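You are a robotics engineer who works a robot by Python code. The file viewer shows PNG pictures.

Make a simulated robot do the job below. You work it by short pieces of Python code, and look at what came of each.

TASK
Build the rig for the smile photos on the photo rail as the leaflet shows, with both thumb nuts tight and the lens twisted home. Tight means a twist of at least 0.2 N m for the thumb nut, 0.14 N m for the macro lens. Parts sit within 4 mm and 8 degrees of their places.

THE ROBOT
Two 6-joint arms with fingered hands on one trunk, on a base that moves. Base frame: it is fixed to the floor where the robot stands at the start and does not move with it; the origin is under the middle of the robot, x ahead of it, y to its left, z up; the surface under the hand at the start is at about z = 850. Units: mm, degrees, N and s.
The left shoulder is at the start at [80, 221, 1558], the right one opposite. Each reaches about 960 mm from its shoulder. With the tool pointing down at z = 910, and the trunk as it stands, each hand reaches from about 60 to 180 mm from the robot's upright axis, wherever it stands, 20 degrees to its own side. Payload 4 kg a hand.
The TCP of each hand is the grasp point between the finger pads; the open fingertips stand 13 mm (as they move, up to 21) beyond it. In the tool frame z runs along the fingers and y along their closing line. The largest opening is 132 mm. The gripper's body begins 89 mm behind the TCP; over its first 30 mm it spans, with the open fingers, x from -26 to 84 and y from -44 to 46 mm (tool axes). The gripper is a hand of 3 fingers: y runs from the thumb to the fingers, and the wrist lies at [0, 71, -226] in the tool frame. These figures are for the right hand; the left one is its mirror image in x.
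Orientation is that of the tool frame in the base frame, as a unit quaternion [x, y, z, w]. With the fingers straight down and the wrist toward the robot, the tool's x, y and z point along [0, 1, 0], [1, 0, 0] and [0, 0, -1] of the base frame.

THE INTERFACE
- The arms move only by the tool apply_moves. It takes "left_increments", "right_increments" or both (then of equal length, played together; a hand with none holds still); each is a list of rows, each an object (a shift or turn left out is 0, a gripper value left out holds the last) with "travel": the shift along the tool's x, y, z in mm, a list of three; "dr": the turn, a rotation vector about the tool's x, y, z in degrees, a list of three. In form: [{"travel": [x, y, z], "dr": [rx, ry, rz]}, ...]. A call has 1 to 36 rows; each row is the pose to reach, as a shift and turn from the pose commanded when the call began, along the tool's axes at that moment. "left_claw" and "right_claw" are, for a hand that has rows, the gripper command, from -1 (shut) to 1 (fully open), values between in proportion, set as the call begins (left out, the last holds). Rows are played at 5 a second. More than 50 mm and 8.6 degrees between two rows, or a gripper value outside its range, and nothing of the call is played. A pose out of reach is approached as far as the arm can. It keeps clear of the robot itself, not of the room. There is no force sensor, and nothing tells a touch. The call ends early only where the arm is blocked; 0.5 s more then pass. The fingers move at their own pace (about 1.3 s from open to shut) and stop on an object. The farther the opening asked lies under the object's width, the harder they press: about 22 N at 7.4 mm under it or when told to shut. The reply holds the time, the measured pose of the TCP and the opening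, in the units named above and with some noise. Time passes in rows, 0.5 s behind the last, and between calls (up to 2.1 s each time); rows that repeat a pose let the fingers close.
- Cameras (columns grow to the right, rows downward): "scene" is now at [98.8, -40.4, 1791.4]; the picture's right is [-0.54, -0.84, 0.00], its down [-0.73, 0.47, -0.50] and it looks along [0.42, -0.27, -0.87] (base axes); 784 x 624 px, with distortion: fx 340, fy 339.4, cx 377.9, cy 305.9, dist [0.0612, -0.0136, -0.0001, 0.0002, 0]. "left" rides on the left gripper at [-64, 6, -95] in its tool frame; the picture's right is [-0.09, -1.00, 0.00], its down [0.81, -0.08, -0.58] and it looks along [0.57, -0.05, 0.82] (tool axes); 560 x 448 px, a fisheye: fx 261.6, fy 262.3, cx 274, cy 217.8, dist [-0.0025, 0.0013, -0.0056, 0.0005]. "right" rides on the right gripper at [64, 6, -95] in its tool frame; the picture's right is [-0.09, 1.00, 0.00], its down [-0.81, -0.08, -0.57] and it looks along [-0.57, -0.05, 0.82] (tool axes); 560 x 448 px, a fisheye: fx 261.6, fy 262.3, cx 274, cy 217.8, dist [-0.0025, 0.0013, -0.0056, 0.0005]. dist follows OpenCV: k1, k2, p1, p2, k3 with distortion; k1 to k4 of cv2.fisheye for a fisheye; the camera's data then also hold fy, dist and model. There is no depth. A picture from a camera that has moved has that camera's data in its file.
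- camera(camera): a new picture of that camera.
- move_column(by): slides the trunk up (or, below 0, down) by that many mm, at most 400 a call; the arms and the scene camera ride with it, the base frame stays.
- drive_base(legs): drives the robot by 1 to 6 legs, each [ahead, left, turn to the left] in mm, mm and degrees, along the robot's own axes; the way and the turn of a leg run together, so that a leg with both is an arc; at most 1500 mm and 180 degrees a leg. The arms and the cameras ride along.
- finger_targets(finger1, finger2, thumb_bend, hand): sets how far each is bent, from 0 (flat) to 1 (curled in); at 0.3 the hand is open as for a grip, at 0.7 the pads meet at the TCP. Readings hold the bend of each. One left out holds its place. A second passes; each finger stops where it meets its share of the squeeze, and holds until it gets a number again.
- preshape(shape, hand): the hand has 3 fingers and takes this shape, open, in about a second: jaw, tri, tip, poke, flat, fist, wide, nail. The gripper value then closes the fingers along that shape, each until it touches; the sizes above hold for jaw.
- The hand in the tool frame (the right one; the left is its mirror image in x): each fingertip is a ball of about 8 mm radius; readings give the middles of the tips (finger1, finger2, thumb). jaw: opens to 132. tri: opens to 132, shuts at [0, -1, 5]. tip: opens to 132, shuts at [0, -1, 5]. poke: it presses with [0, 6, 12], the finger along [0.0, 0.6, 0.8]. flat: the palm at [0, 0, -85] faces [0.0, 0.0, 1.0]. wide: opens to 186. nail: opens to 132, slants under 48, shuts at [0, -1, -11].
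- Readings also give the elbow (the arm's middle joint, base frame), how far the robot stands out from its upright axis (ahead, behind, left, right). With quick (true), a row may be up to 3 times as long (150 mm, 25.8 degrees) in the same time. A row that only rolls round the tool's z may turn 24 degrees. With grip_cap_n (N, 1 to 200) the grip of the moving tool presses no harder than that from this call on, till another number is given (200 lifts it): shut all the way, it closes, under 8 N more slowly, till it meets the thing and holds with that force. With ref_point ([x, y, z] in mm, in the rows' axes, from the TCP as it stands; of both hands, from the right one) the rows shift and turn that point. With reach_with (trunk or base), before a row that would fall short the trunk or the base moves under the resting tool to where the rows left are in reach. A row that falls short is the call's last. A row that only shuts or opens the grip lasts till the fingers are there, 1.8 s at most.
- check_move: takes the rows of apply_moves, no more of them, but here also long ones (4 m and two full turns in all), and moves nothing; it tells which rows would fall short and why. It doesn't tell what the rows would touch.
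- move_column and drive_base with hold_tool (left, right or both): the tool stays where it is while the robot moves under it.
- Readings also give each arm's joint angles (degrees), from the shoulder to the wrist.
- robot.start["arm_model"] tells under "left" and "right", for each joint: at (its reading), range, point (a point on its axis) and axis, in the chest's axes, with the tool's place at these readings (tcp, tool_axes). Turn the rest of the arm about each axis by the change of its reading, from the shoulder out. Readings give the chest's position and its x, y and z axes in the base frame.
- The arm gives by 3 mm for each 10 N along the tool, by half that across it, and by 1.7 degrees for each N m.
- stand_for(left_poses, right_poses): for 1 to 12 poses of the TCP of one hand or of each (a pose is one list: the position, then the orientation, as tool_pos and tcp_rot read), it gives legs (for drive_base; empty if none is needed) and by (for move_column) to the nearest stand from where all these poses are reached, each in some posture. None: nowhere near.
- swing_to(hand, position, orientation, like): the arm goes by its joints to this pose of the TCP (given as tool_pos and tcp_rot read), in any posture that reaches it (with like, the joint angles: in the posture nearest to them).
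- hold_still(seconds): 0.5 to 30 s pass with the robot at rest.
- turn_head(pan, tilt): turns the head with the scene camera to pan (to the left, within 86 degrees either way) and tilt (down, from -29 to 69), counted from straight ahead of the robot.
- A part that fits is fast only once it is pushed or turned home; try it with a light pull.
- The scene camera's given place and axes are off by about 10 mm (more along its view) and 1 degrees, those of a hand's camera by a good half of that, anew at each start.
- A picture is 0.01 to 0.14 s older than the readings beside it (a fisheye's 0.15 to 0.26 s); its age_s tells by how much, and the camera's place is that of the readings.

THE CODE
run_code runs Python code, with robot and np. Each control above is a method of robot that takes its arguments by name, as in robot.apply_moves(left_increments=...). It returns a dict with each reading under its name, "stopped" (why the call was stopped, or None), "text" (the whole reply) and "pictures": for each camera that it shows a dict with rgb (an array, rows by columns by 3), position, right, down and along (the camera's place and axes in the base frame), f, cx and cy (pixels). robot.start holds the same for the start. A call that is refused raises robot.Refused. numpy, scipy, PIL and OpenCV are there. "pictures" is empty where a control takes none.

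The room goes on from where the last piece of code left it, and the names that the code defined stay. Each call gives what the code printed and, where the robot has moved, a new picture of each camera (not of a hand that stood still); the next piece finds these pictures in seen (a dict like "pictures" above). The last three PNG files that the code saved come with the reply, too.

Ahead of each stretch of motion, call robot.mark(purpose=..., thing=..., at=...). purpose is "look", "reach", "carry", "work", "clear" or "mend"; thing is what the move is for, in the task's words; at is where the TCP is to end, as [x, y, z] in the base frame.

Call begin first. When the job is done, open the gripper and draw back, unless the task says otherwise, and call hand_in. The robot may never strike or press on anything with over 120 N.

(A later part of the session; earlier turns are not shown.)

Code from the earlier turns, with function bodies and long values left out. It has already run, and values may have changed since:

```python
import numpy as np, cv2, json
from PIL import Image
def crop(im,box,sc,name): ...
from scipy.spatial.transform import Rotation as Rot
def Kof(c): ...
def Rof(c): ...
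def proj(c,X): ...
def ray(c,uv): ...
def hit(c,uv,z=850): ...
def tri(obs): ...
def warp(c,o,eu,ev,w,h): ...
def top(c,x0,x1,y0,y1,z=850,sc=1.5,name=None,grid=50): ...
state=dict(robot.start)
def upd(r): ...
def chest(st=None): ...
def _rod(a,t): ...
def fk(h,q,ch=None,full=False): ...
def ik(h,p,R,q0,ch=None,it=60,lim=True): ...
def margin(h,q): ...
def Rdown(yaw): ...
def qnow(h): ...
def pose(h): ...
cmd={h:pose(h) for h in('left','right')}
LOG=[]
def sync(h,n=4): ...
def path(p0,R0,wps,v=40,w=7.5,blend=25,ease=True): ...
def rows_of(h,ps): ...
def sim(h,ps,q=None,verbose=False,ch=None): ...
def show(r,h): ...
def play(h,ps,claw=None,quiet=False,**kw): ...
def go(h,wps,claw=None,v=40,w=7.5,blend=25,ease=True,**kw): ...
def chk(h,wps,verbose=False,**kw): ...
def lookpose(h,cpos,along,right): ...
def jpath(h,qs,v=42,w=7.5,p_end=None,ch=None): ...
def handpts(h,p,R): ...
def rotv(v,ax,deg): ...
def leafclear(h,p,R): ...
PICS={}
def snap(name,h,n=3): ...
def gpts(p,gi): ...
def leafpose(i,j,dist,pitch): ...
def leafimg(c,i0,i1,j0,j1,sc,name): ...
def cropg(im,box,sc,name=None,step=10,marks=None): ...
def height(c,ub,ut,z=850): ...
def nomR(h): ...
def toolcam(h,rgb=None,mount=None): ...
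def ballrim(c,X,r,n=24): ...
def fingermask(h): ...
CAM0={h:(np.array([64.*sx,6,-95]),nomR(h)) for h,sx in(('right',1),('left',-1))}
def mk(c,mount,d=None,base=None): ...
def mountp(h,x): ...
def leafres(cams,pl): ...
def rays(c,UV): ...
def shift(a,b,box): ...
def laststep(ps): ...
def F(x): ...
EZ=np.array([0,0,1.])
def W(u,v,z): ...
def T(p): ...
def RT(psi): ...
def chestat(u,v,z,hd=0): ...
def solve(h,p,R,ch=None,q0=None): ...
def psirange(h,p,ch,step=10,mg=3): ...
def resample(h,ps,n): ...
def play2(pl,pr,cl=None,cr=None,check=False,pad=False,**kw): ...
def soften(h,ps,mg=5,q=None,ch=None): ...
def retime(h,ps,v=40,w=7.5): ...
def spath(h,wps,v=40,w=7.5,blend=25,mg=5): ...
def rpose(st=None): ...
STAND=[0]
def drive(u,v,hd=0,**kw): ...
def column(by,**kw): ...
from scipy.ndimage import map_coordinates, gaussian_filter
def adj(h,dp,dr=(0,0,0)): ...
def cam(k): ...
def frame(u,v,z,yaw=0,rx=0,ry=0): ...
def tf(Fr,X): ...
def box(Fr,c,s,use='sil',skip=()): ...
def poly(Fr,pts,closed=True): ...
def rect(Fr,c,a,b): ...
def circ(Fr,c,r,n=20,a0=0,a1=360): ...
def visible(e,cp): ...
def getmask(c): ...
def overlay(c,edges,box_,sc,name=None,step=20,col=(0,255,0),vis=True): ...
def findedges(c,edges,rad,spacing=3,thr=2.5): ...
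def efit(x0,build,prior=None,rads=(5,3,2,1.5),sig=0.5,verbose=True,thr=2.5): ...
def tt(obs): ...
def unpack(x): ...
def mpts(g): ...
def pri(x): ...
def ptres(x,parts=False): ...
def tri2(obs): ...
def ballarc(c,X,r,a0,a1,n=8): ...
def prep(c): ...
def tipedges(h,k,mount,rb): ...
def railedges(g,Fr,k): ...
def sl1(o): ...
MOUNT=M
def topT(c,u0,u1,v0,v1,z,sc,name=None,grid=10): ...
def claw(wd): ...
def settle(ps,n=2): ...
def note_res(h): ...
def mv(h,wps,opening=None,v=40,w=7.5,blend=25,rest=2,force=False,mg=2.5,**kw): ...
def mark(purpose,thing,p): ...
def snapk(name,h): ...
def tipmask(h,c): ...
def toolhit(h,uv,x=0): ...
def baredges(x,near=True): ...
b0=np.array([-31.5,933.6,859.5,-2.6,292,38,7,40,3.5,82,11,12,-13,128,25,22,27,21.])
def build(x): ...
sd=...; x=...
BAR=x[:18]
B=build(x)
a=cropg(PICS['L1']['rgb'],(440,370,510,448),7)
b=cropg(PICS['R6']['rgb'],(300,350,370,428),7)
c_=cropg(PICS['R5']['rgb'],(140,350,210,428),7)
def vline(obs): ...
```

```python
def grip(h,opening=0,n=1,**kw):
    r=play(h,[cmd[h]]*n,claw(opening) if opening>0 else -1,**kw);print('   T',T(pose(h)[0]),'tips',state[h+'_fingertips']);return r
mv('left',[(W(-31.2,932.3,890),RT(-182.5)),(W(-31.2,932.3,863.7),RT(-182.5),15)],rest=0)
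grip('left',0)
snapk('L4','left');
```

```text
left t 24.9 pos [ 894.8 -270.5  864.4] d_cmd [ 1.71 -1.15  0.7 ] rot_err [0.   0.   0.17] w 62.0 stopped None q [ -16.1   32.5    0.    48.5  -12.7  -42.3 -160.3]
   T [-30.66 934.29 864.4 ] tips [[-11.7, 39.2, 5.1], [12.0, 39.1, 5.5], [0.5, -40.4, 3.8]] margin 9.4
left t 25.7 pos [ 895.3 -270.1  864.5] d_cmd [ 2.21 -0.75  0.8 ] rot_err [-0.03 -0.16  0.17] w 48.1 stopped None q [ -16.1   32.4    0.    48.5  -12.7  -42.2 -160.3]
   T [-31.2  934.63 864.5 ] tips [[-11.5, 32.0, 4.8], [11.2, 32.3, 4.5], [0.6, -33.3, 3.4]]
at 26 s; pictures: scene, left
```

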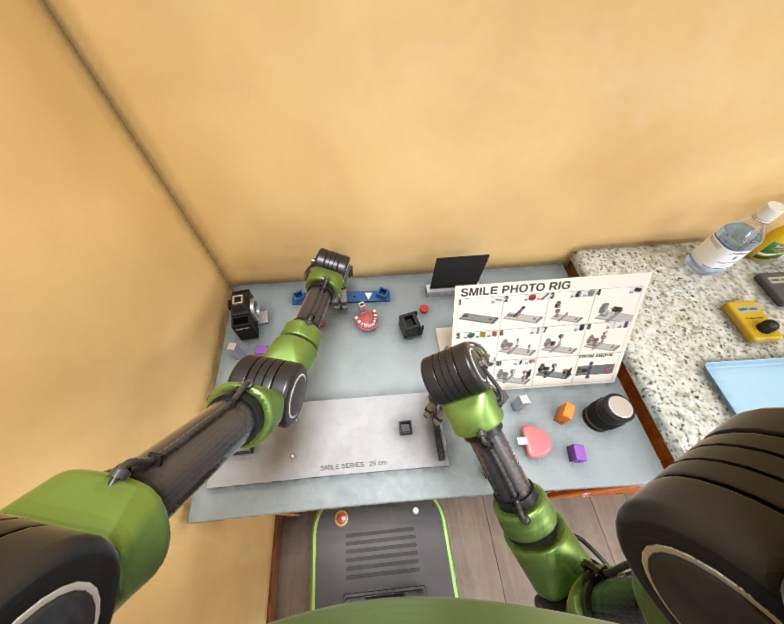

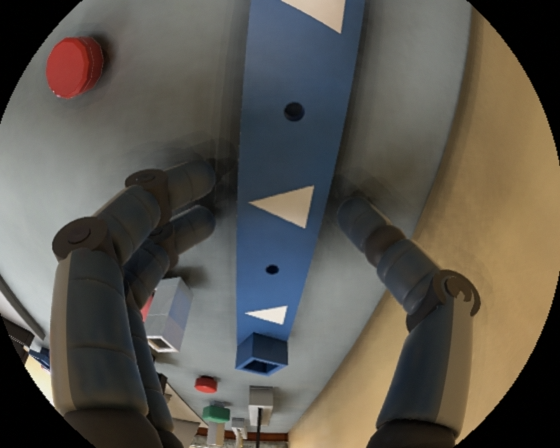

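```python
mv('left',[(cmd['left'][0]+[0,0,1.0],cmd['left'][1])],opening=0,rest=3)
snapk('L4','left');
```

```text
left t 27.1 pos [ 895.3 -270.   868.4] d_cmd [ 2.21 -0.65  3.7 ] rot_err [-0.12 -0.22  0.17] w 30.5 stopped None q [ -16.1   32.5    0.    48.9  -12.7  -42.6 -160.4]
   T [-31.3 934.6 868.4] tips [[-11.4, 18.8, 2.7], [12.2, 19.2, 3.1], [-0.3, -19.1, 2.1]] margin 11.5
at 27 s; pictures: scene, left
```

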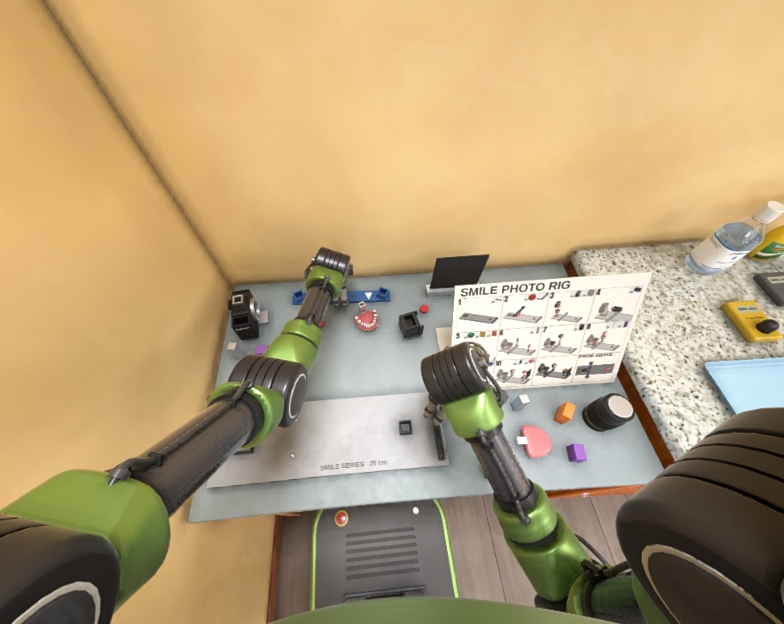

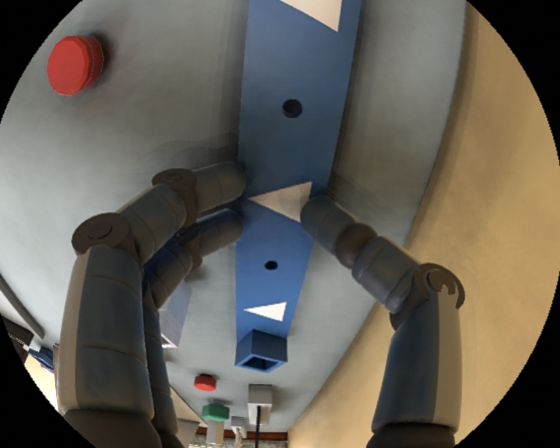

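```python
def barE(Fr):
    x=BAR;E=box(Fr,[0,0,-x[6]/2],x[4:7],'sil')
    for s in(-1,1):E+=circ(Fr,[s*x[7],0,0],x[8],10)
    for i in(-1,0,1):E+=poly(Fr,[[i*x[9]-x[10],x[11],0],[i*x[9]+x[10],x[11],0],[i*x[9],x[12],0]])
    for s in(-1,1):
        Fs=(tf(Fr,[s*x[13],0,0]),Fr[1]@Rot.from_euler('z',-s*x[14],degrees=True).as_matrix());E+=rect(Fs,[0,0,x[15]],x[17],x[17])
    return E
def intool(h,Fr,base=None):
    p,R=base or cmd[h];return (R.T@(Fr[0]-p),R.T@Fr[1])
c=cam('L4')
x,sd=efit([BAR[0],BAR[1],BAR[2]-2,BAR[3],0,0],lambda x:[(c,barE(frame(*x)))],rads=(7,4,2,1.5))
print(x,sd,'bar top in tool',intool('left',frame(*x))[0])
tc=toolcam('left',PICS['L4']['rgb'],MOUNT['left']);tp=np.array(state['left_fingertips'])
E=sum([ballarc(tc,t,r_,0,360,16) for t,r_ in zip(tp,(7.6,7.6,8.75))],[])
a=overlay(tc,E,(150,140,420,290),4.5);Image.fromarray(a).save('a.png')
```

```text
n,med px [(213, 0.13)]
[-33.17 933.48 856.7   -2.52   0.34   0.02] [0.04 0.03 0.07 0.03 0.31 0.05] bar top in tool [-2.02 -1.1   8.  ]
at 27 s; pictures: a.png
```

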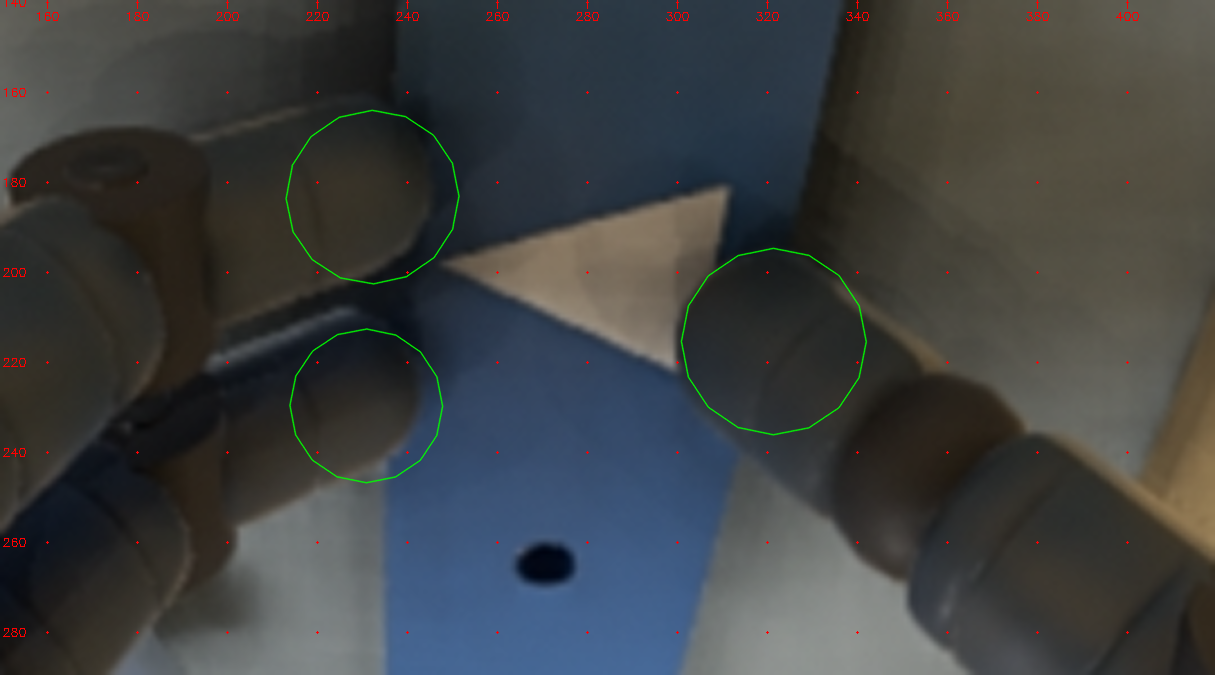

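```python
mark('mend','flash bar (change to nail grip)',W(-42,914,898))
grip('left',54)
mv('left',[(W(-31.2,930,885),RT(-182.5)),(W(-42,914,898),RT(-182.5))],rest=0)
r=upd(robot.preshape(shape='nail',hand='left'));print(state['left_fingertips'],state['left_gripper_width'],state['left_bend'])
mark('reach','flash bar',W(-31,933,872))
mv('left',[(W(-36,922,893),RT(-182.5),8),(W(-31.2,932.5,884),RT(-182.5),8)],opening=47,rest=2)
print(state['left_bend'])
snapk('L5','left');
```

```text
left t 28.5 pos [ 894.3 -270.2  861.8] d_cmd [ 1.21 -0.85 -2.9 ] rot_err [0.   0.   0.17] w 43.4 stopped None q [ -16.1   32.4    0.    48.6  -12.7  -42.4 -160.4]
   T [-30.79 933.72 861.8 ] tips [[-11.6, 26.8, 4.2], [11.9, 27.2, 4.4], [0.2, -28.1, 2.9]]
left t 29.7 pos [ 879.6 -253.5  899. ] d_cmd [ 0.38 -0.24  1.  ] rot_err [-0.03 -0.16  0.17] w 54.5 stopped None q [ -15.5   26.4    0.    64.4  -10.4  -51.8 -163.8]
   T [-41.89 914.44 899.  ] tips [[-12.0, 35.2, 4.9], [11.4, 35.0, 5.3], [-0.4, -35.9, 3.6]] margin 8.0
[[-12.5, 73.3, 6.2], [11.5, 72.1, 6.1], [-0.1, -72.4, 5.3]] 130.5 [0.31, 0.31, 0.31]
left t 32.6 pos [ 895.5 -269.   882.2] d_cmd [ 2.22  0.42 -1.8 ] rot_err [0.   0.   0.17] w 46.5 stopped None q [ -16.    31.3    0.    53.6  -11.8  -46.1 -161.6]
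   T [-32.31 934.47 882.2 ] tips [[-12.1, 32.0, -7.8], [11.5, 29.7, -10.1], [0.0, -31.1, -11.2]] margin 8.2
[0.58, 0.6, 0.48]
at 33 s; pictures: scene, left
```

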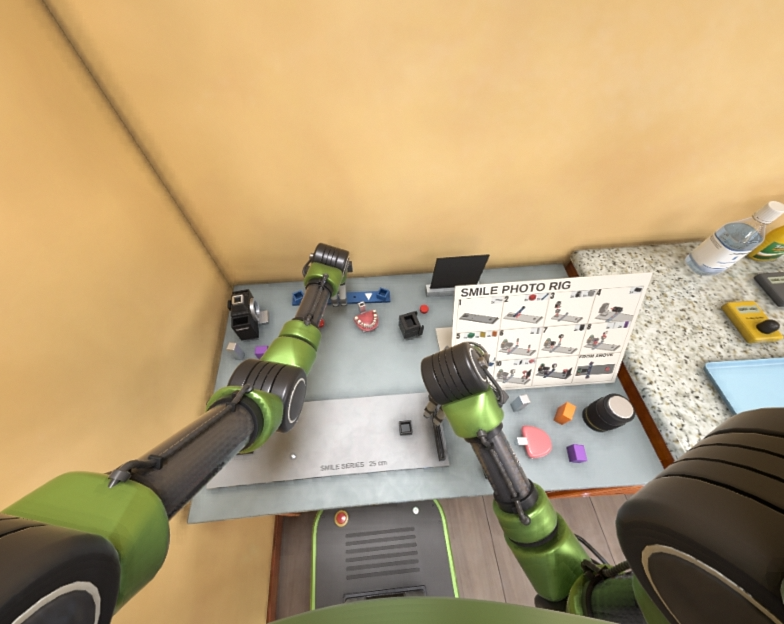

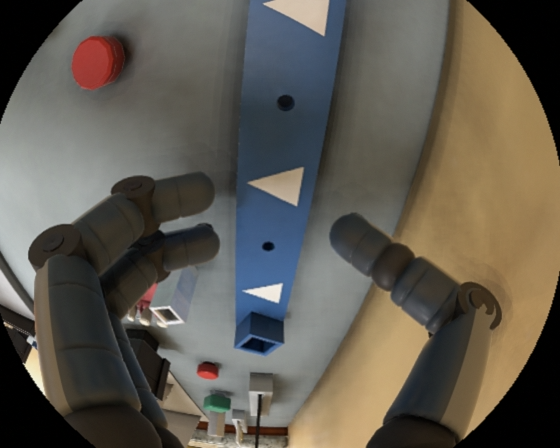

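```python
upd(robot.hold_still(seconds=0.5));print(state['left_fingertips'],state['left_gripper_width'],T(pose('left')[0]));snapk('L5','left')
c=cam('L5')
x,sd=efit([BAR[0],BAR[1],BAR[2]-1,BAR[3],0,0],lambda x:[(c,barE(frame(*x)))],rads=(7,4,2,1.5));print(x)
tc=toolcam('left',PICS['L5']['rgb'],MOUNT['left']);tp=np.array(state['left_fingertips'])
E=sum([ballarc(tc,t,r_,0,360,16) for t,r_ in zip(tp,(7.6,7.6,8.75))],[])
im=dict(tc);im['rgb']=(255*(tc['rgb']/255.)**0.6).astype(np.uint8)
overlay(im,E,(90,150,510,340),3.2,'a.png')
print(toolhit('left',(501,312),-9),toolhit('left',(29,250),-21))
```

```text
[[-11.8, 30.2, -10.7], [12.2, 30.7, -10.8], [-0.1, -32.6, -11.8]] 47.0 [-32.37 934.34 882.1 ]
n,med px [(244, 0.12)]
[-32.29 931.94 860.04  -2.6    0.3   -0.04]
[ -9.   -73.93 -57.6 ] [-21.    66.99 -55.57]
at 33 s; pictures: scene, a.png
```

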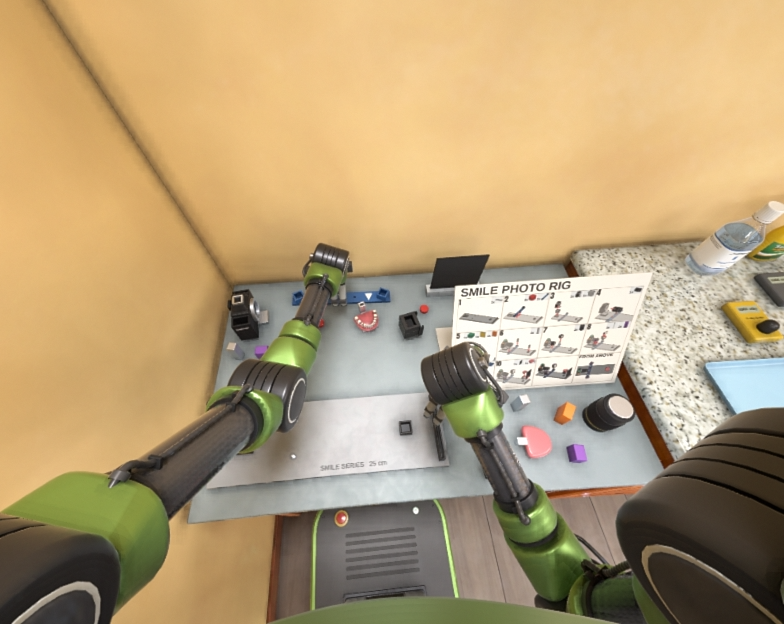

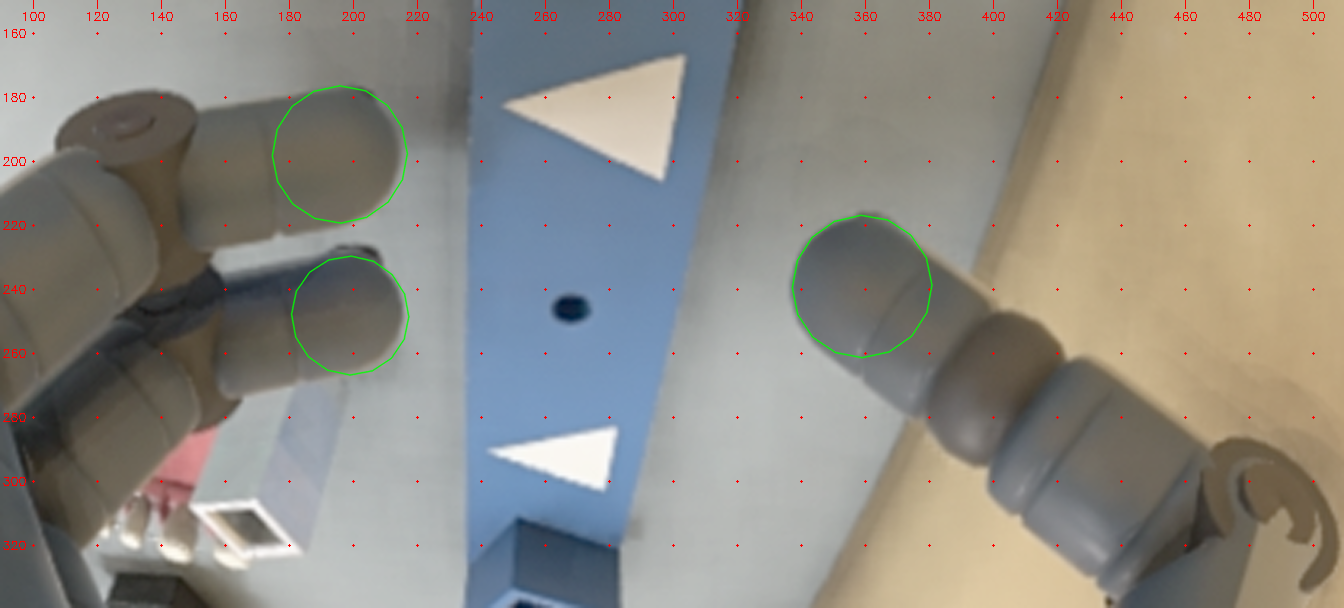

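```python
def rd(c):h=c['h'];return np.array(c['state'][h+'_tool_pos'],float),Rot.from_quat(c['state'][h+'_tcp_rot']).as_matrix()
def gv(c):
    h=c['h'];R=Rof(c).T@CAM0[h][1].T;return c['position']-R@CAM0[h][0],R
for k,c in PICS.items():
    if c['h']=='scene' or k=='R4old':continue
    p,R=rd(c);pg,Rg=gv(c);pc,Rc=c['cmd'];d=c.get('d',np.zeros(6))
    print(k,'given-read (base)',pg-p,'(tool)',R.T@(pg-p),'rot',Rot.from_matrix(Rg@R.T).as_rotvec(degrees=True),'| BA-read',pc+d[:3]-p,'BA-given',pc+d[:3]-pg)
for k in('L2','L3','L5'):
    for nm,base in(('cmd',PICS[k]['cmd']),('read',rd(PICS[k])),('given',gv(PICS[k]))):
        c=mk(PICS[k],MOUNT['left'],None,base)
        x,sd=efit([BAR[0]-1,BAR[1],BAR[2]-1,BAR[3],0,0],lambda x:[(c,barE(frame(*x)))],rads=(7,4,2,1.5),verbose=False);print(k,nm,x)
```

```text
Traceback (most recent call last):
  File "code43", line 6, in <module>
    if c['h']=='scene' or k=='R4old':continue
       ~^^^^^
KeyError: 'h'
at 33 s; pictures: none, as the robot has not moved
```

```python
PICS['S0']['h']='scene'
for k,c in PICS.items():
    if c['h']=='scene' or k=='R4old':continue
    p,R=rd(c);pg,Rg=gv(c);pc,Rc=c['cmd'];d=c.get('d',np.zeros(6))
    print(k,'given-read',pg-p,'(tool)',R.T@(pg-p),'rot',Rot.from_matrix(Rg@R.T).as_rotvec(degrees=True),'| BA-read',pc+d[:3]-p,'BA-given',pc+d[:3]-pg)
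for k in('L2','L3','L5'):
    for nm,base in(('cmd',PICS[k]['cmd']),('read',rd(PICS[k])),('given',gv(PICS[k]))):
        c=mk(PICS[k],MOUNT['left'],None,base)
        x,sd=efit([BAR[0]-1,BAR[1],BAR[2]-1,BAR[3],0,0],lambda x:[(c,barE(frame(*x)))],rads=(7,4,2,1.5),verbose=False);print(k,nm,x)
```

```text
R0 given-read [ 0.91 -1.18  0.86] (tool) [-1.18  0.91 -0.86] rot [ 0.03 -0.11 -0.03] | BA-read [-0.42 -1.31  1.06] BA-given [-1.33 -0.13  0.2 ]
L0 given-read [ 0.47  2.63 -1.  ] (tool) [2.63 0.47 1.  ] rot [0. 0. 0.] | BA-read [-1.63  0.57 -0.52] BA-given [-2.09 -2.06  0.48]
R1 given-read [ 2.33 -0.27  0.54] (tool) [-2.1   0.45  1.09] rot [-0.13  0.04 -0.03] | BA-read [ 1.03  1.56 -0.8 ] BA-given [-1.3   1.83 -1.34]
R2 given-read [ 1.14  1.45 -0.82] (tool) [-0.11  1.72  1.05] rot [-0.01 -0.06 -0.07] | BA-read [-0.78  0.07 -1.29] BA-given [-1.92 -1.38 -0.47]
R3 given-read [ 1.48  1.1  -0.11] (tool) [-1.18  1.39  0.32] rot [-0.   -0.05  0.05] | BA-read [-0.04  1.25 -0.32] BA-given [-1.52  0.15 -0.21]
R4 given-read [1.03 0.31 0.21] (tool) [-0.96  0.52 -0.03] rot [-0.13 -0.04 -0.11] | BA-read [-0.59 -0.42  1.  ] BA-given [-1.62 -0.74  0.79]
L1 given-read [ 1.23 -0.07  0.88] (tool) [ 0.92 -0.81 -0.88] rot [-0.12 -0.06  0.14] | BA-read [0.63 0.02 0.82] BA-given [-0.6   0.09 -0.05]
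R5 given-read [2.22 1.7  0.25] (tool) [-2.77 -0.37 -0.24] rot [-0.12  0.03  0.01] | BA-read [ 0.42  0.92 -0.5 ] BA-given [-1.79 -0.78 -0.75]
L2 given-read [ 0.97  0.02 -0.73] (tool) [ 0.43 -0.87  0.73] rot [-0.09 -0.1   0.11] | BA-read [-0.41 -0.8   0.76] BA-given [-1.38 -0.82  1.49]
R6 given-read [ 0.11  1.69 -0.39] (tool) [-0.86  1.46  0.4 ] rot [0.01 0.04 0.1 ] | BA-read [-1.39  1.31 -1.17] BA-given [-1.5  -0.38 -0.78]
L3 given-read [ 0.91 -1.5  -0.53] (tool) [ 1.07 -1.39  0.54] rot [-0.12  0.2   0.22] | BA-read [-2.2  -1.3   0.87] BA-given [-3.11  0.2   1.4 ]
L4 given-read [ 0.48 -0.79  0.03] (tool) [ 0.56 -0.73 -0.03] rot [-0.03  0.09  0.12] | BA-read [-2.21  0.65 -3.7 ] BA-given [-2.69  1.43 -3.73]
L5 given-read [-0.1  -0.73  0.65] (tool) [ 0.72 -0.17 -0.65] rot [-0.11  0.08  0.19] | BA-read [-2.12 -0.52  1.9 ] BA-given [-2.03  0.22  1.25]
L2 cmd [-32.24 933.67 859.65  -2.42  -0.03  -0.08]
L2 read [-32.43 933.55 858.94  -2.38  -0.11   0.01]
L2 given [-32.97 934.57 858.52  -2.28   0.02  -0.04]
L3 cmd [-30.39 933.54 858.44  -2.63   0.14   0.07]
L3 read [-32.99 935.38 858.76  -2.76   0.3    0.1 ]
L3 given [-31.72 936.58 858.22  -2.54   0.16  -0.08]
L5 cmd [-32.29 931.94 860.04  -2.6    0.3   -0.04]
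L5 read [-33.46 933.78 858.14  -2.43   0.3   -0.04]
L5 given [-32.68 933.9  858.78  -2.23   0.26  -0.17]
at 33 s; pictures: none, as the robot has not moved
```

```python
def rel(h,du=0,dv=0,dz=0,dpsi=0,base=None):
    p,R=base or cmd[h];return (p+W(du,dv,dz),Rot.from_euler('z',dpsi,degrees=True).as_matrix()@R)
OFF={'left':np.zeros(3),'right':np.zeros(3)}
def fused(c):
    p,R=rd(c);pg,Rg=gv(c);pc,Rc=c['cmd']
    return (0.5*p+0.5*(pg-np.array([0.9,0,0])),Rot.from_matrix(np.array([R,Rg,Rc])).mean().as_matrix())
def snapk(name,h):
    c=snap(name,h);c['stand']=STAND[0];prep(c)
    if h!='scene':c['mask']=tipmask(h,c);c['base']=fused(c)
    return c
def cam(k):
    c=PICS[k]
    if c['h']=='scene':return c
    if 'base' in c:return mk(c,MOUNT[c['h']],c.get('d'),c['base'])
    return mk(c,MOUNT[c['h']],c.get('d'))
print(toolhit('left',(128,188),-21),toolhit('left',(209,232),8))
mv('left',[rel('left',-1.1,-1.0,-12)+(15,),rel('left',-1.1,-1.0,-34)+(9,)],rest=0)
grip('left',0,n=6,grip_cap_n=6)
snapk('L6','left');
def fitbar(k,x0):
    c=cam(k);x,sd=efit(x0,lambda x:[(c,barE(frame(*x)))],rads=(7,4,2,1.5));Fr=frame(*x);t=intool('left',Fr,PICS[k]['base'])
    print('bar',x,'in tool',t[0]);return x,t
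x,t=fitbar('L6',[-32.8,934.3,858.5,-2.5,0,0])
```

```text
[-21.    49.87 -22.35] [ 8.   27.36 -4.97]
left t 34.4 pos [ 895.7 -266.7  849.5] d_cmd [ 3.02  1.36 -0.5 ] rot_err [0.   0.   0.17] w 47.0 stopped None q [ -16.    33.1    0.    44.9  -13.3  -39.5 -159.5]
   T [-34.55 933.92 849.5 ] tips [[-11.8, 30.2, -10.7], [12.7, 32.1, -10.7], [-0.1, -32.6, -11.8]] margin 10.3
left t 36.6 pos [ 894.9 -267.2  851.8] d_cmd [2.22 0.86 1.8 ] rot_err [-0.03 -0.16  0.17] w 31.7 stopped None q [ -16.    33.1    0.    45.2  -13.3  -39.6 -159.5]
   T [-33.82 933.33 851.8 ] tips [[-11.9, 22.2, -12.5], [11.8, 23.0, -11.4], [-0.1, -24.4, -13.0]]
n,med px [(232, 0.17)]
bar [-33.34 933.4  859.65  -2.41   0.14   0.02] in tool [-0.18 -0.44 -7.21]
at 37 s; pictures: scene, left
```

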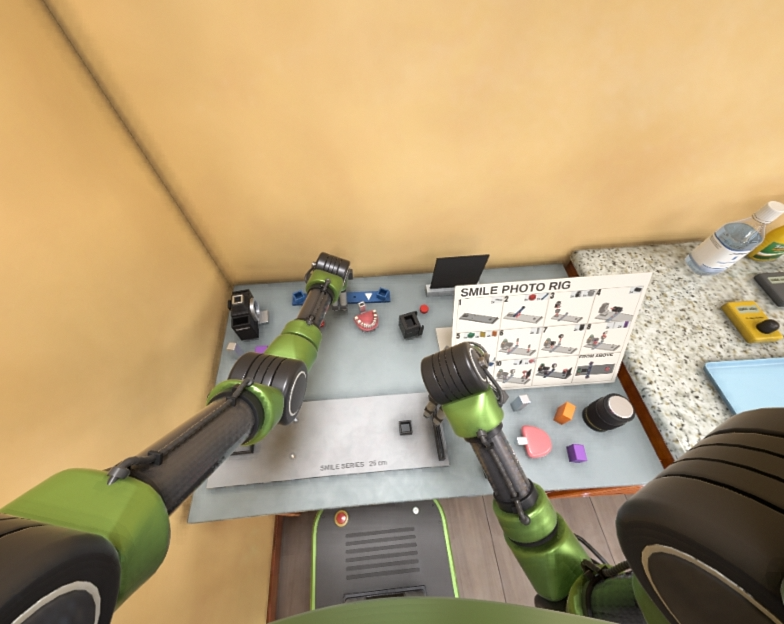

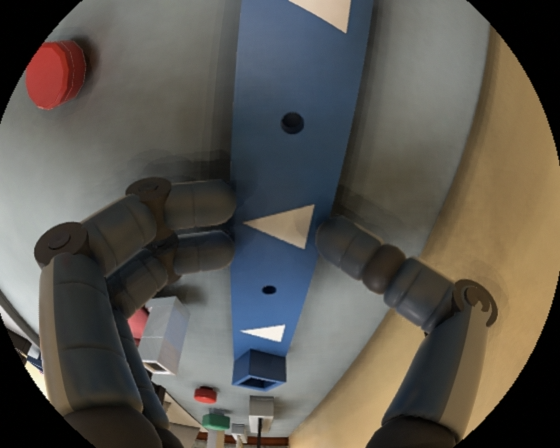

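```python
mark('carry','flash bar',W(-146.6,536.8,900))
mv('left',[rel('left',0,0,12)+(7,)],rest=2)
snapk('L7','left');x,t=fitbar('L7',[-33.3,933.4,865,-2.5,0,0])
```

```text
left t 38.4 pos [ 894.6 -268.3  861.7] d_cmd [ 1.92 -0.24 -0.3 ] rot_err [0.   0.   0.17] w 2.9 stopped None q [ -16.    32.     0.    48.9  -12.6  -42.2 -160.5]
   T [-32.68 933.39 861.7 ] tips [[-12.0, 10.5, -10.4], [11.9, 10.0, -11.5], [0.0, -11.7, -12.0]] margin 11.4
n,med px [(129, 0.22)]
bar [-33.01 932.87 859.49  -2.92   3.69  -2.08] in tool [-0.   -0.74  2.72]
at 38 s; pictures: scene, left
```

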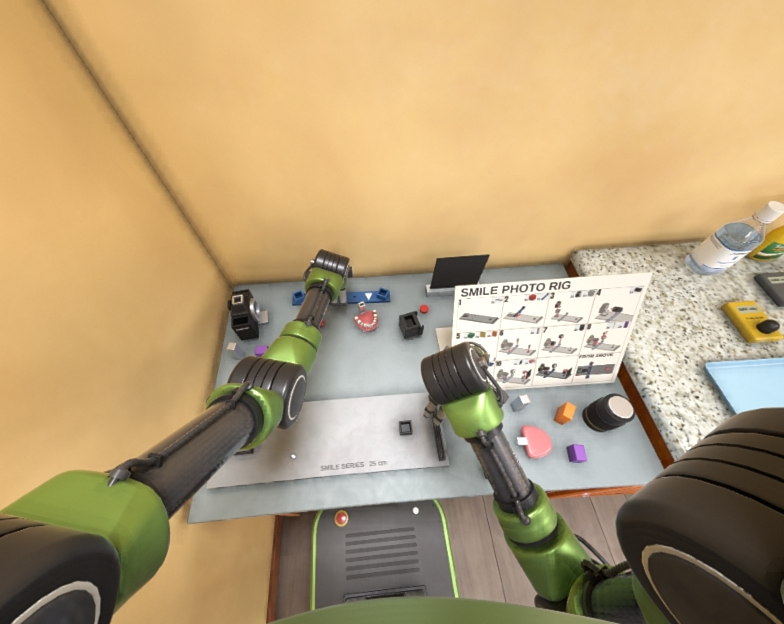

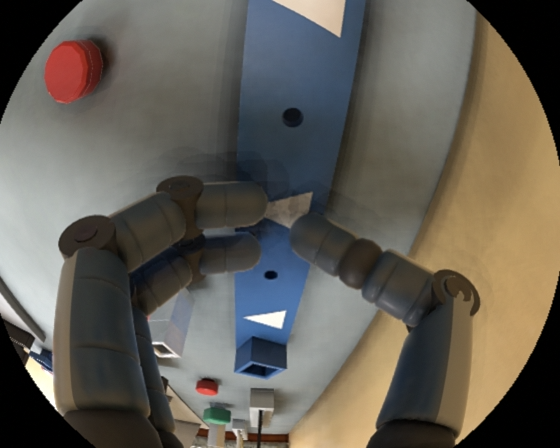

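```python
def gam(im,g=0.55):return (255*(im/255.)**g).astype(np.uint8)
a=cropg(gam(PICS['L6']['rgb']),(140,160,400,300),5)
Image.fromarray(a).save('a.png')
c=cam('L2');p=tf(frame(*BAR[:4]),[30,-19,0])
# profile down the bar's near face
zs=np.arange(4,-14,-0.5);uv=proj(c,p+zs[:,None]*EZ);pr=[map_coordinates(c['rgb'][...,k].astype(float),[uv[:,1],uv[:,0]],order=1) for k in range(3)]
print(np.c_[zs,np.array(pr).T].round(1).tolist())
cropg(gam(PICS['L2']['rgb']),(290,230,410,310),10,'b.png')
print(LOG[-2][:900])
```

```text
[[4.0, 78.1, 114.5, 161.0], [3.5, 78.8, 114.8, 160.8], [3.0, 79.4, 115.0, 160.5], [2.5, 79.8, 114.9, 160.0], [2.0, 77.7, 111.6, 155.7], [1.5, 73.1, 105.5, 148.0], [1.0, 67.4, 98.3, 139.2], [0.5, 60.3, 89.6, 128.7], [0.0, 51.8, 79.6, 116.9], [-0.5, 43.3, 69.5, 105.0], [-1.0, 36.2, 60.9, 94.4], [-1.5, 34.1, 57.6, 89.6], [-2.0, 32.4, 54.9, 85.6], [-2.5, 31.2, 52.8, 82.4], [-3.0, 31.0, 51.9, 80.4], [-3.5, 31.0, 51.1, 78.6], [-4.0, 30.8, 50.1, 76.3], [-4.5, 31.2, 49.7, 74.4], [-5.0, 33.8, 51.3, 74.0], [-5.5, 37.5, 53.7, 74.5], [-6.0, 42.4, 57.1, 75.9], [-6.5, 55.7, 68.8, 85.4], [-7.0, 70.5, 82.0, 96.3], [-7.5, 86.7, 96.8, 108.7], [-8.0, 100.5, 109.4, 118.9], [-8.5, 111.5, 119.7, 126.9], [-9.0, 121.2, 128.8, 133.9], [-9.5, 129.2, 136.3, 139.5], [-10.0, 133.2, 139.6, 141.6], [-10.5, 135.2, 140.8, 141.8], [-11.0, 136.8, 141.9, 141.9], [-11.5, 138.0, 143.0, 142.3], [-12.0, 139.2, 144.2, 143.0], [-12.5, 140.7, 145.7, 144.0], [-13.0, 142.2, 147.2, 145.1], [-13.5, 143.5, 148.5, 146.1]]
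time_s: 36.6
left_tool_pos: [894.9, -267.2, 851.8]
left_tcp_rot: [-0.566, 0.824, -0.001, 0.001]
left_gripper_width: 31.7
left_shape: nail
left_bend: [0.66, 0.66, 0.48]
left_fingertips: [[-11.9, 22.2, -12.5], [11.8, 23.0, -11.4], [-0.1, -24.4, -13.0]]
left_joint angles: [-16.0, 33.1, 0.0, 45.2, -13.3, -39.6, -159.5]
left_elbow: [555.4, -60.0, 1188.3]
right_tool_pos: [478.8, -381.9, 1016.7]
right_tcp_rot: [-0.233, 0.973, 0.001, 0.001]
right_gripper_width: 131.7
right_shape: jaw
right_bend: [0.3, 0.3, 0.3]
right_fingertips: [[11.6, 73.7, 5.1], [-11.2, 73.5, 5.1], [-0.4, -75.1, 4.1]]
right_joint angles: [-25.3, -20.3, 0.0, 138.8, -37.9, -100.0, -122.7]
right_elbow: [128.4, -357.5, 1115.0]
left joints allow a turn about the tool's z of: [0.0, -40.0]
trunk travel left (down, up): [-731.0, 109.0]
robot x, y, heading: [214.0, -108.0, -18.2]
stands out: [773.0, 290.0, 309.0, 334.0]
chest position
at 38 s; pictures: a.png, b.png
```

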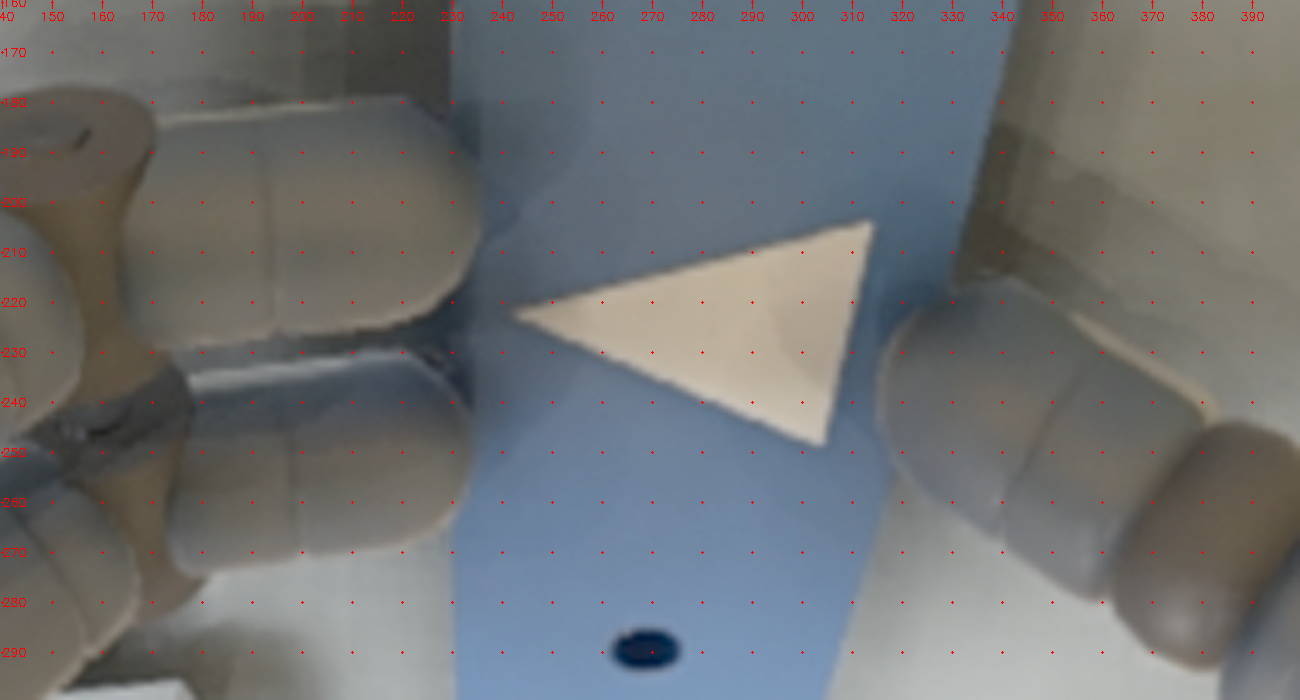

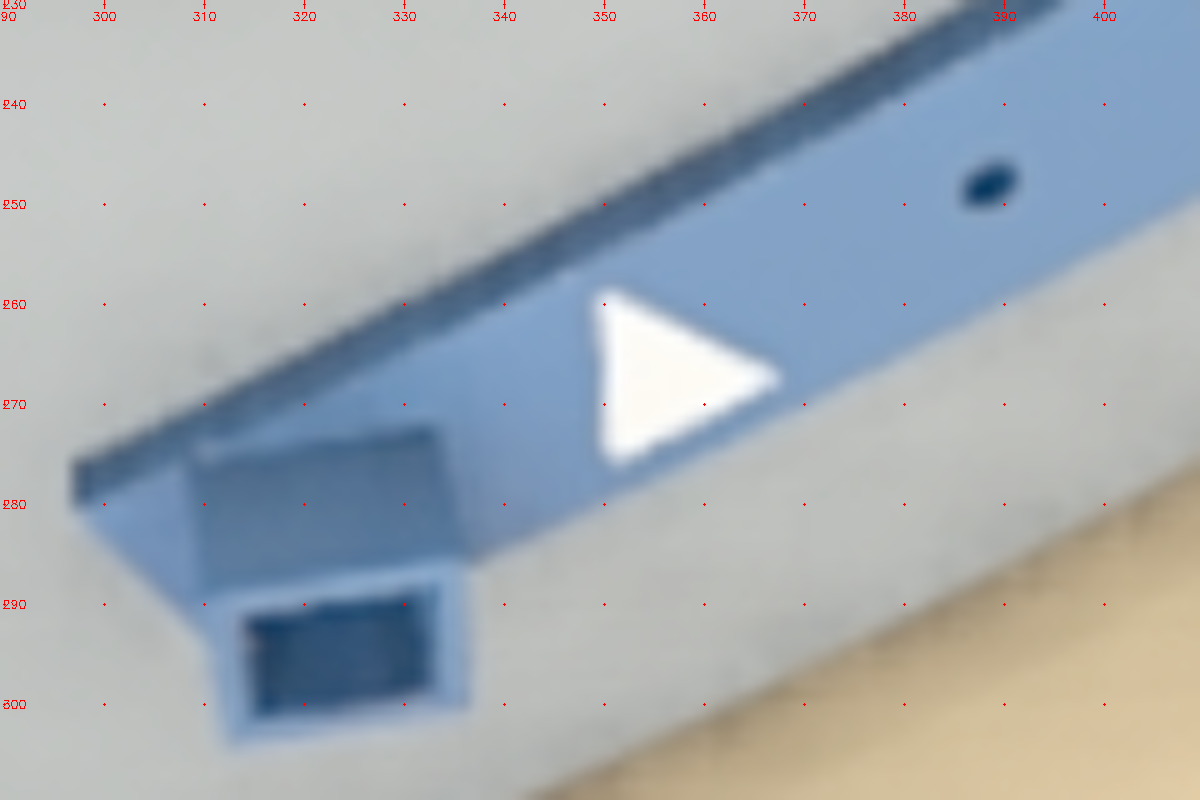

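```python
mark('mend','flash bar (pinch lower)',W(-33,933,846))
grip('left',47,n=6)
mv('left',[rel('left',0,0,-16)+(6,)],rest=2)
snapk('L8','left');x,t=fitbar('L8',[-33.3,933.4,858.5,-2.5,0,0])
```

```text
left t 40.3 pos [ 894.6 -268.3  861.6] d_cmd [ 1.92 -0.24 -0.4 ] rot_err [0.   0.   0.17] w 47.0 stopped None q [ -16.    32.     0.    48.8  -12.6  -42.2 -160.5]
   T [-32.68 933.39 861.6 ] tips [[-11.9, 32.4, -11.0], [12.8, 31.9, -10.1], [-0.4, -32.4, -10.9]]
left t 41.9 pos [ 894.8 -268.   848.5] d_cmd [2.12 0.06 2.5 ] rot_err [-0.12 -0.22  0.26] w 46.5 stopped None q [ -15.9   33.3    0.    44.1  -13.6  -38.5 -159.3]
   T [-33.03 933.49 848.5 ] tips [[-11.9, 32.4, -11.0], [11.5, 31.6, -10.5], [-0.2, -32.0, -12.6]] margin 11.5
n,med px [(245, 0.13)]
bar [-33.05 933.51 859.31  -2.37   0.01  -0.04] in tool [  0.25  -0.51 -10.63]
at 42 s; pictures: scene, left
```

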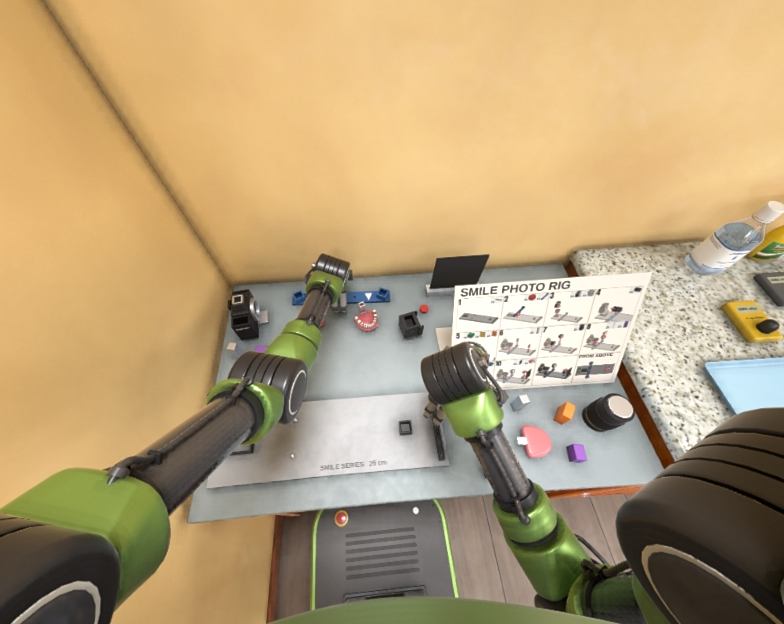

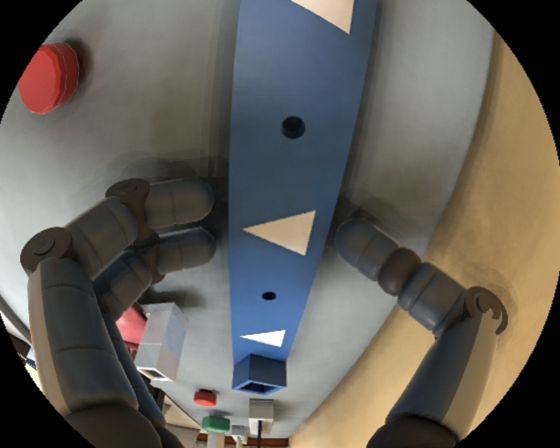

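```python
grip('left',0,n=7,grip_cap_n=6)
snapk('L9','left');x,t=fitbar('L9',[-33.3,933.4,859,-2.5,0,0]);print(state['left_bend'])
cropg(gam(PICS['L9']['rgb']),(140,160,400,300),5,'a.png')
```

```text
left t 43.5 pos [ 894.2 -267.2  847.8] d_cmd [1.52 0.86 1.8 ] rot_err [-0.15 -0.38  0.17] w 35.3 stopped None q [ -15.9   33.3    0.    44.1  -13.6  -38.4 -159.2]
   T [-33.6  932.66 847.8 ] tips [[-11.8, 25.1, -10.7], [12.0, 24.8, -10.8], [-0.3, -25.5, -13.5]]
n,med px [(238, 0.14)]
bar [-33.2  933.17 859.29  -2.42   0.06   0.01] in tool [  0.56  -0.36 -11.16]
[0.65, 0.64, 0.48]
at 44 s; pictures: scene, left, a.png
```

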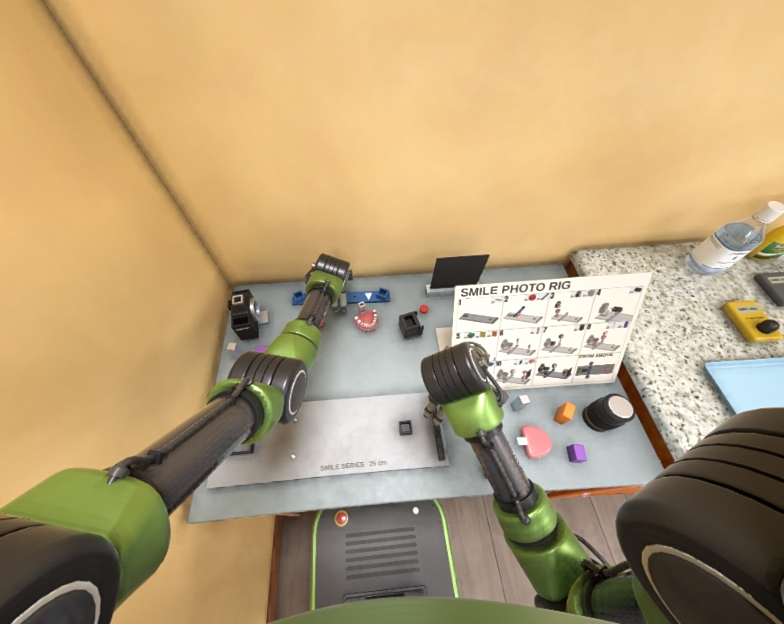

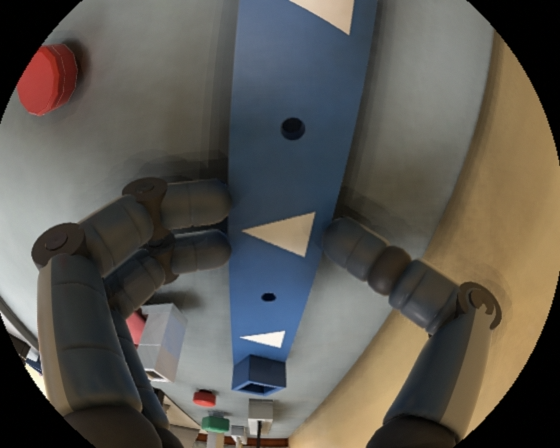

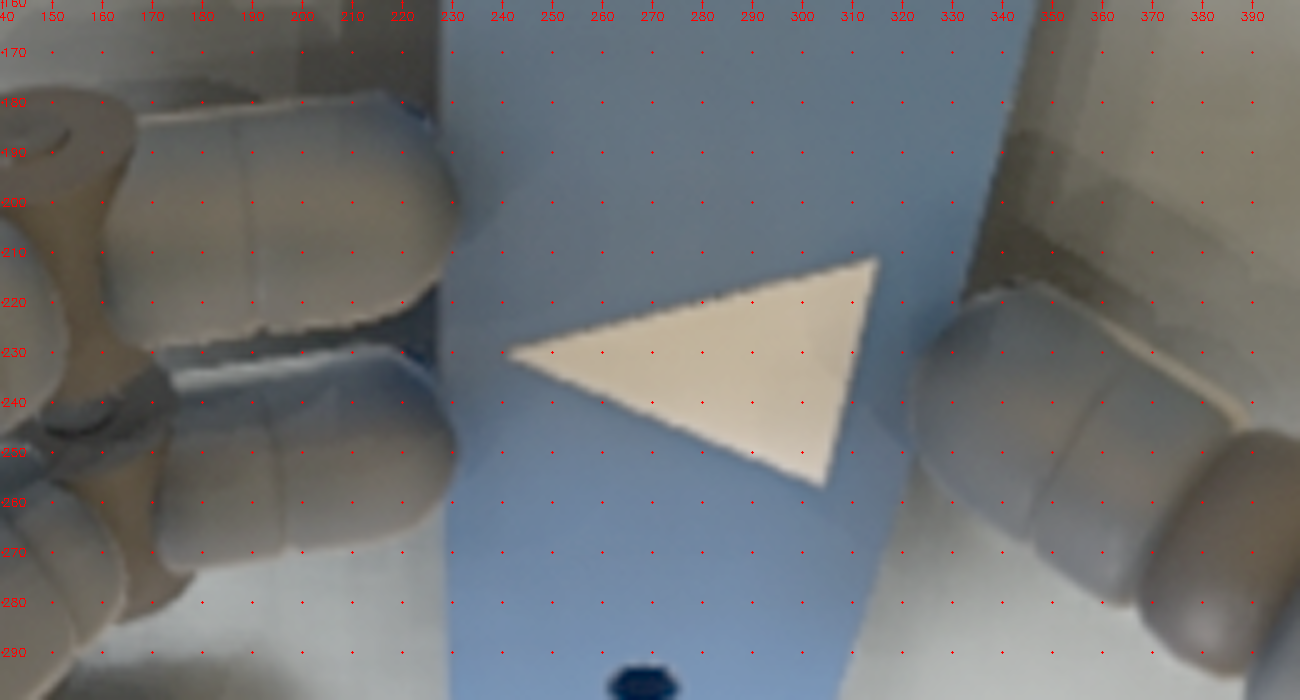

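```python
mark('carry','flash bar',W(-146.6,536.8,900))
mv('left',[rel('left',0,0,16)+(6,)],rest=2)
snapk('L10','left');x,t=fitbar('L10',[-33.3,933.4,872,-2.5,0,0])
```

```text
left t 45.5 pos [ 895.4 -267.2  860.5] d_cmd [ 2.72  0.86 -1.5 ] rot_err [0.   0.   0.26] w 6.3 stopped None q [ -15.9   32.1    0.    48.4  -12.6  -41.8 -160.5]
   T [-33.98 933.8  860.5 ] tips [[-12.1, 11.5, -11.5], [12.0, 11.1, -11.8], [-0.2, -12.2, -11.7]] margin 11.2
n,med px [(74, 0.3)]
bar [-33.47 935.79 870.8   -2.39 -12.96   0.67] in tool [  0.31  -3.24 -10.01]
at 45 s; pictures: scene, left
```

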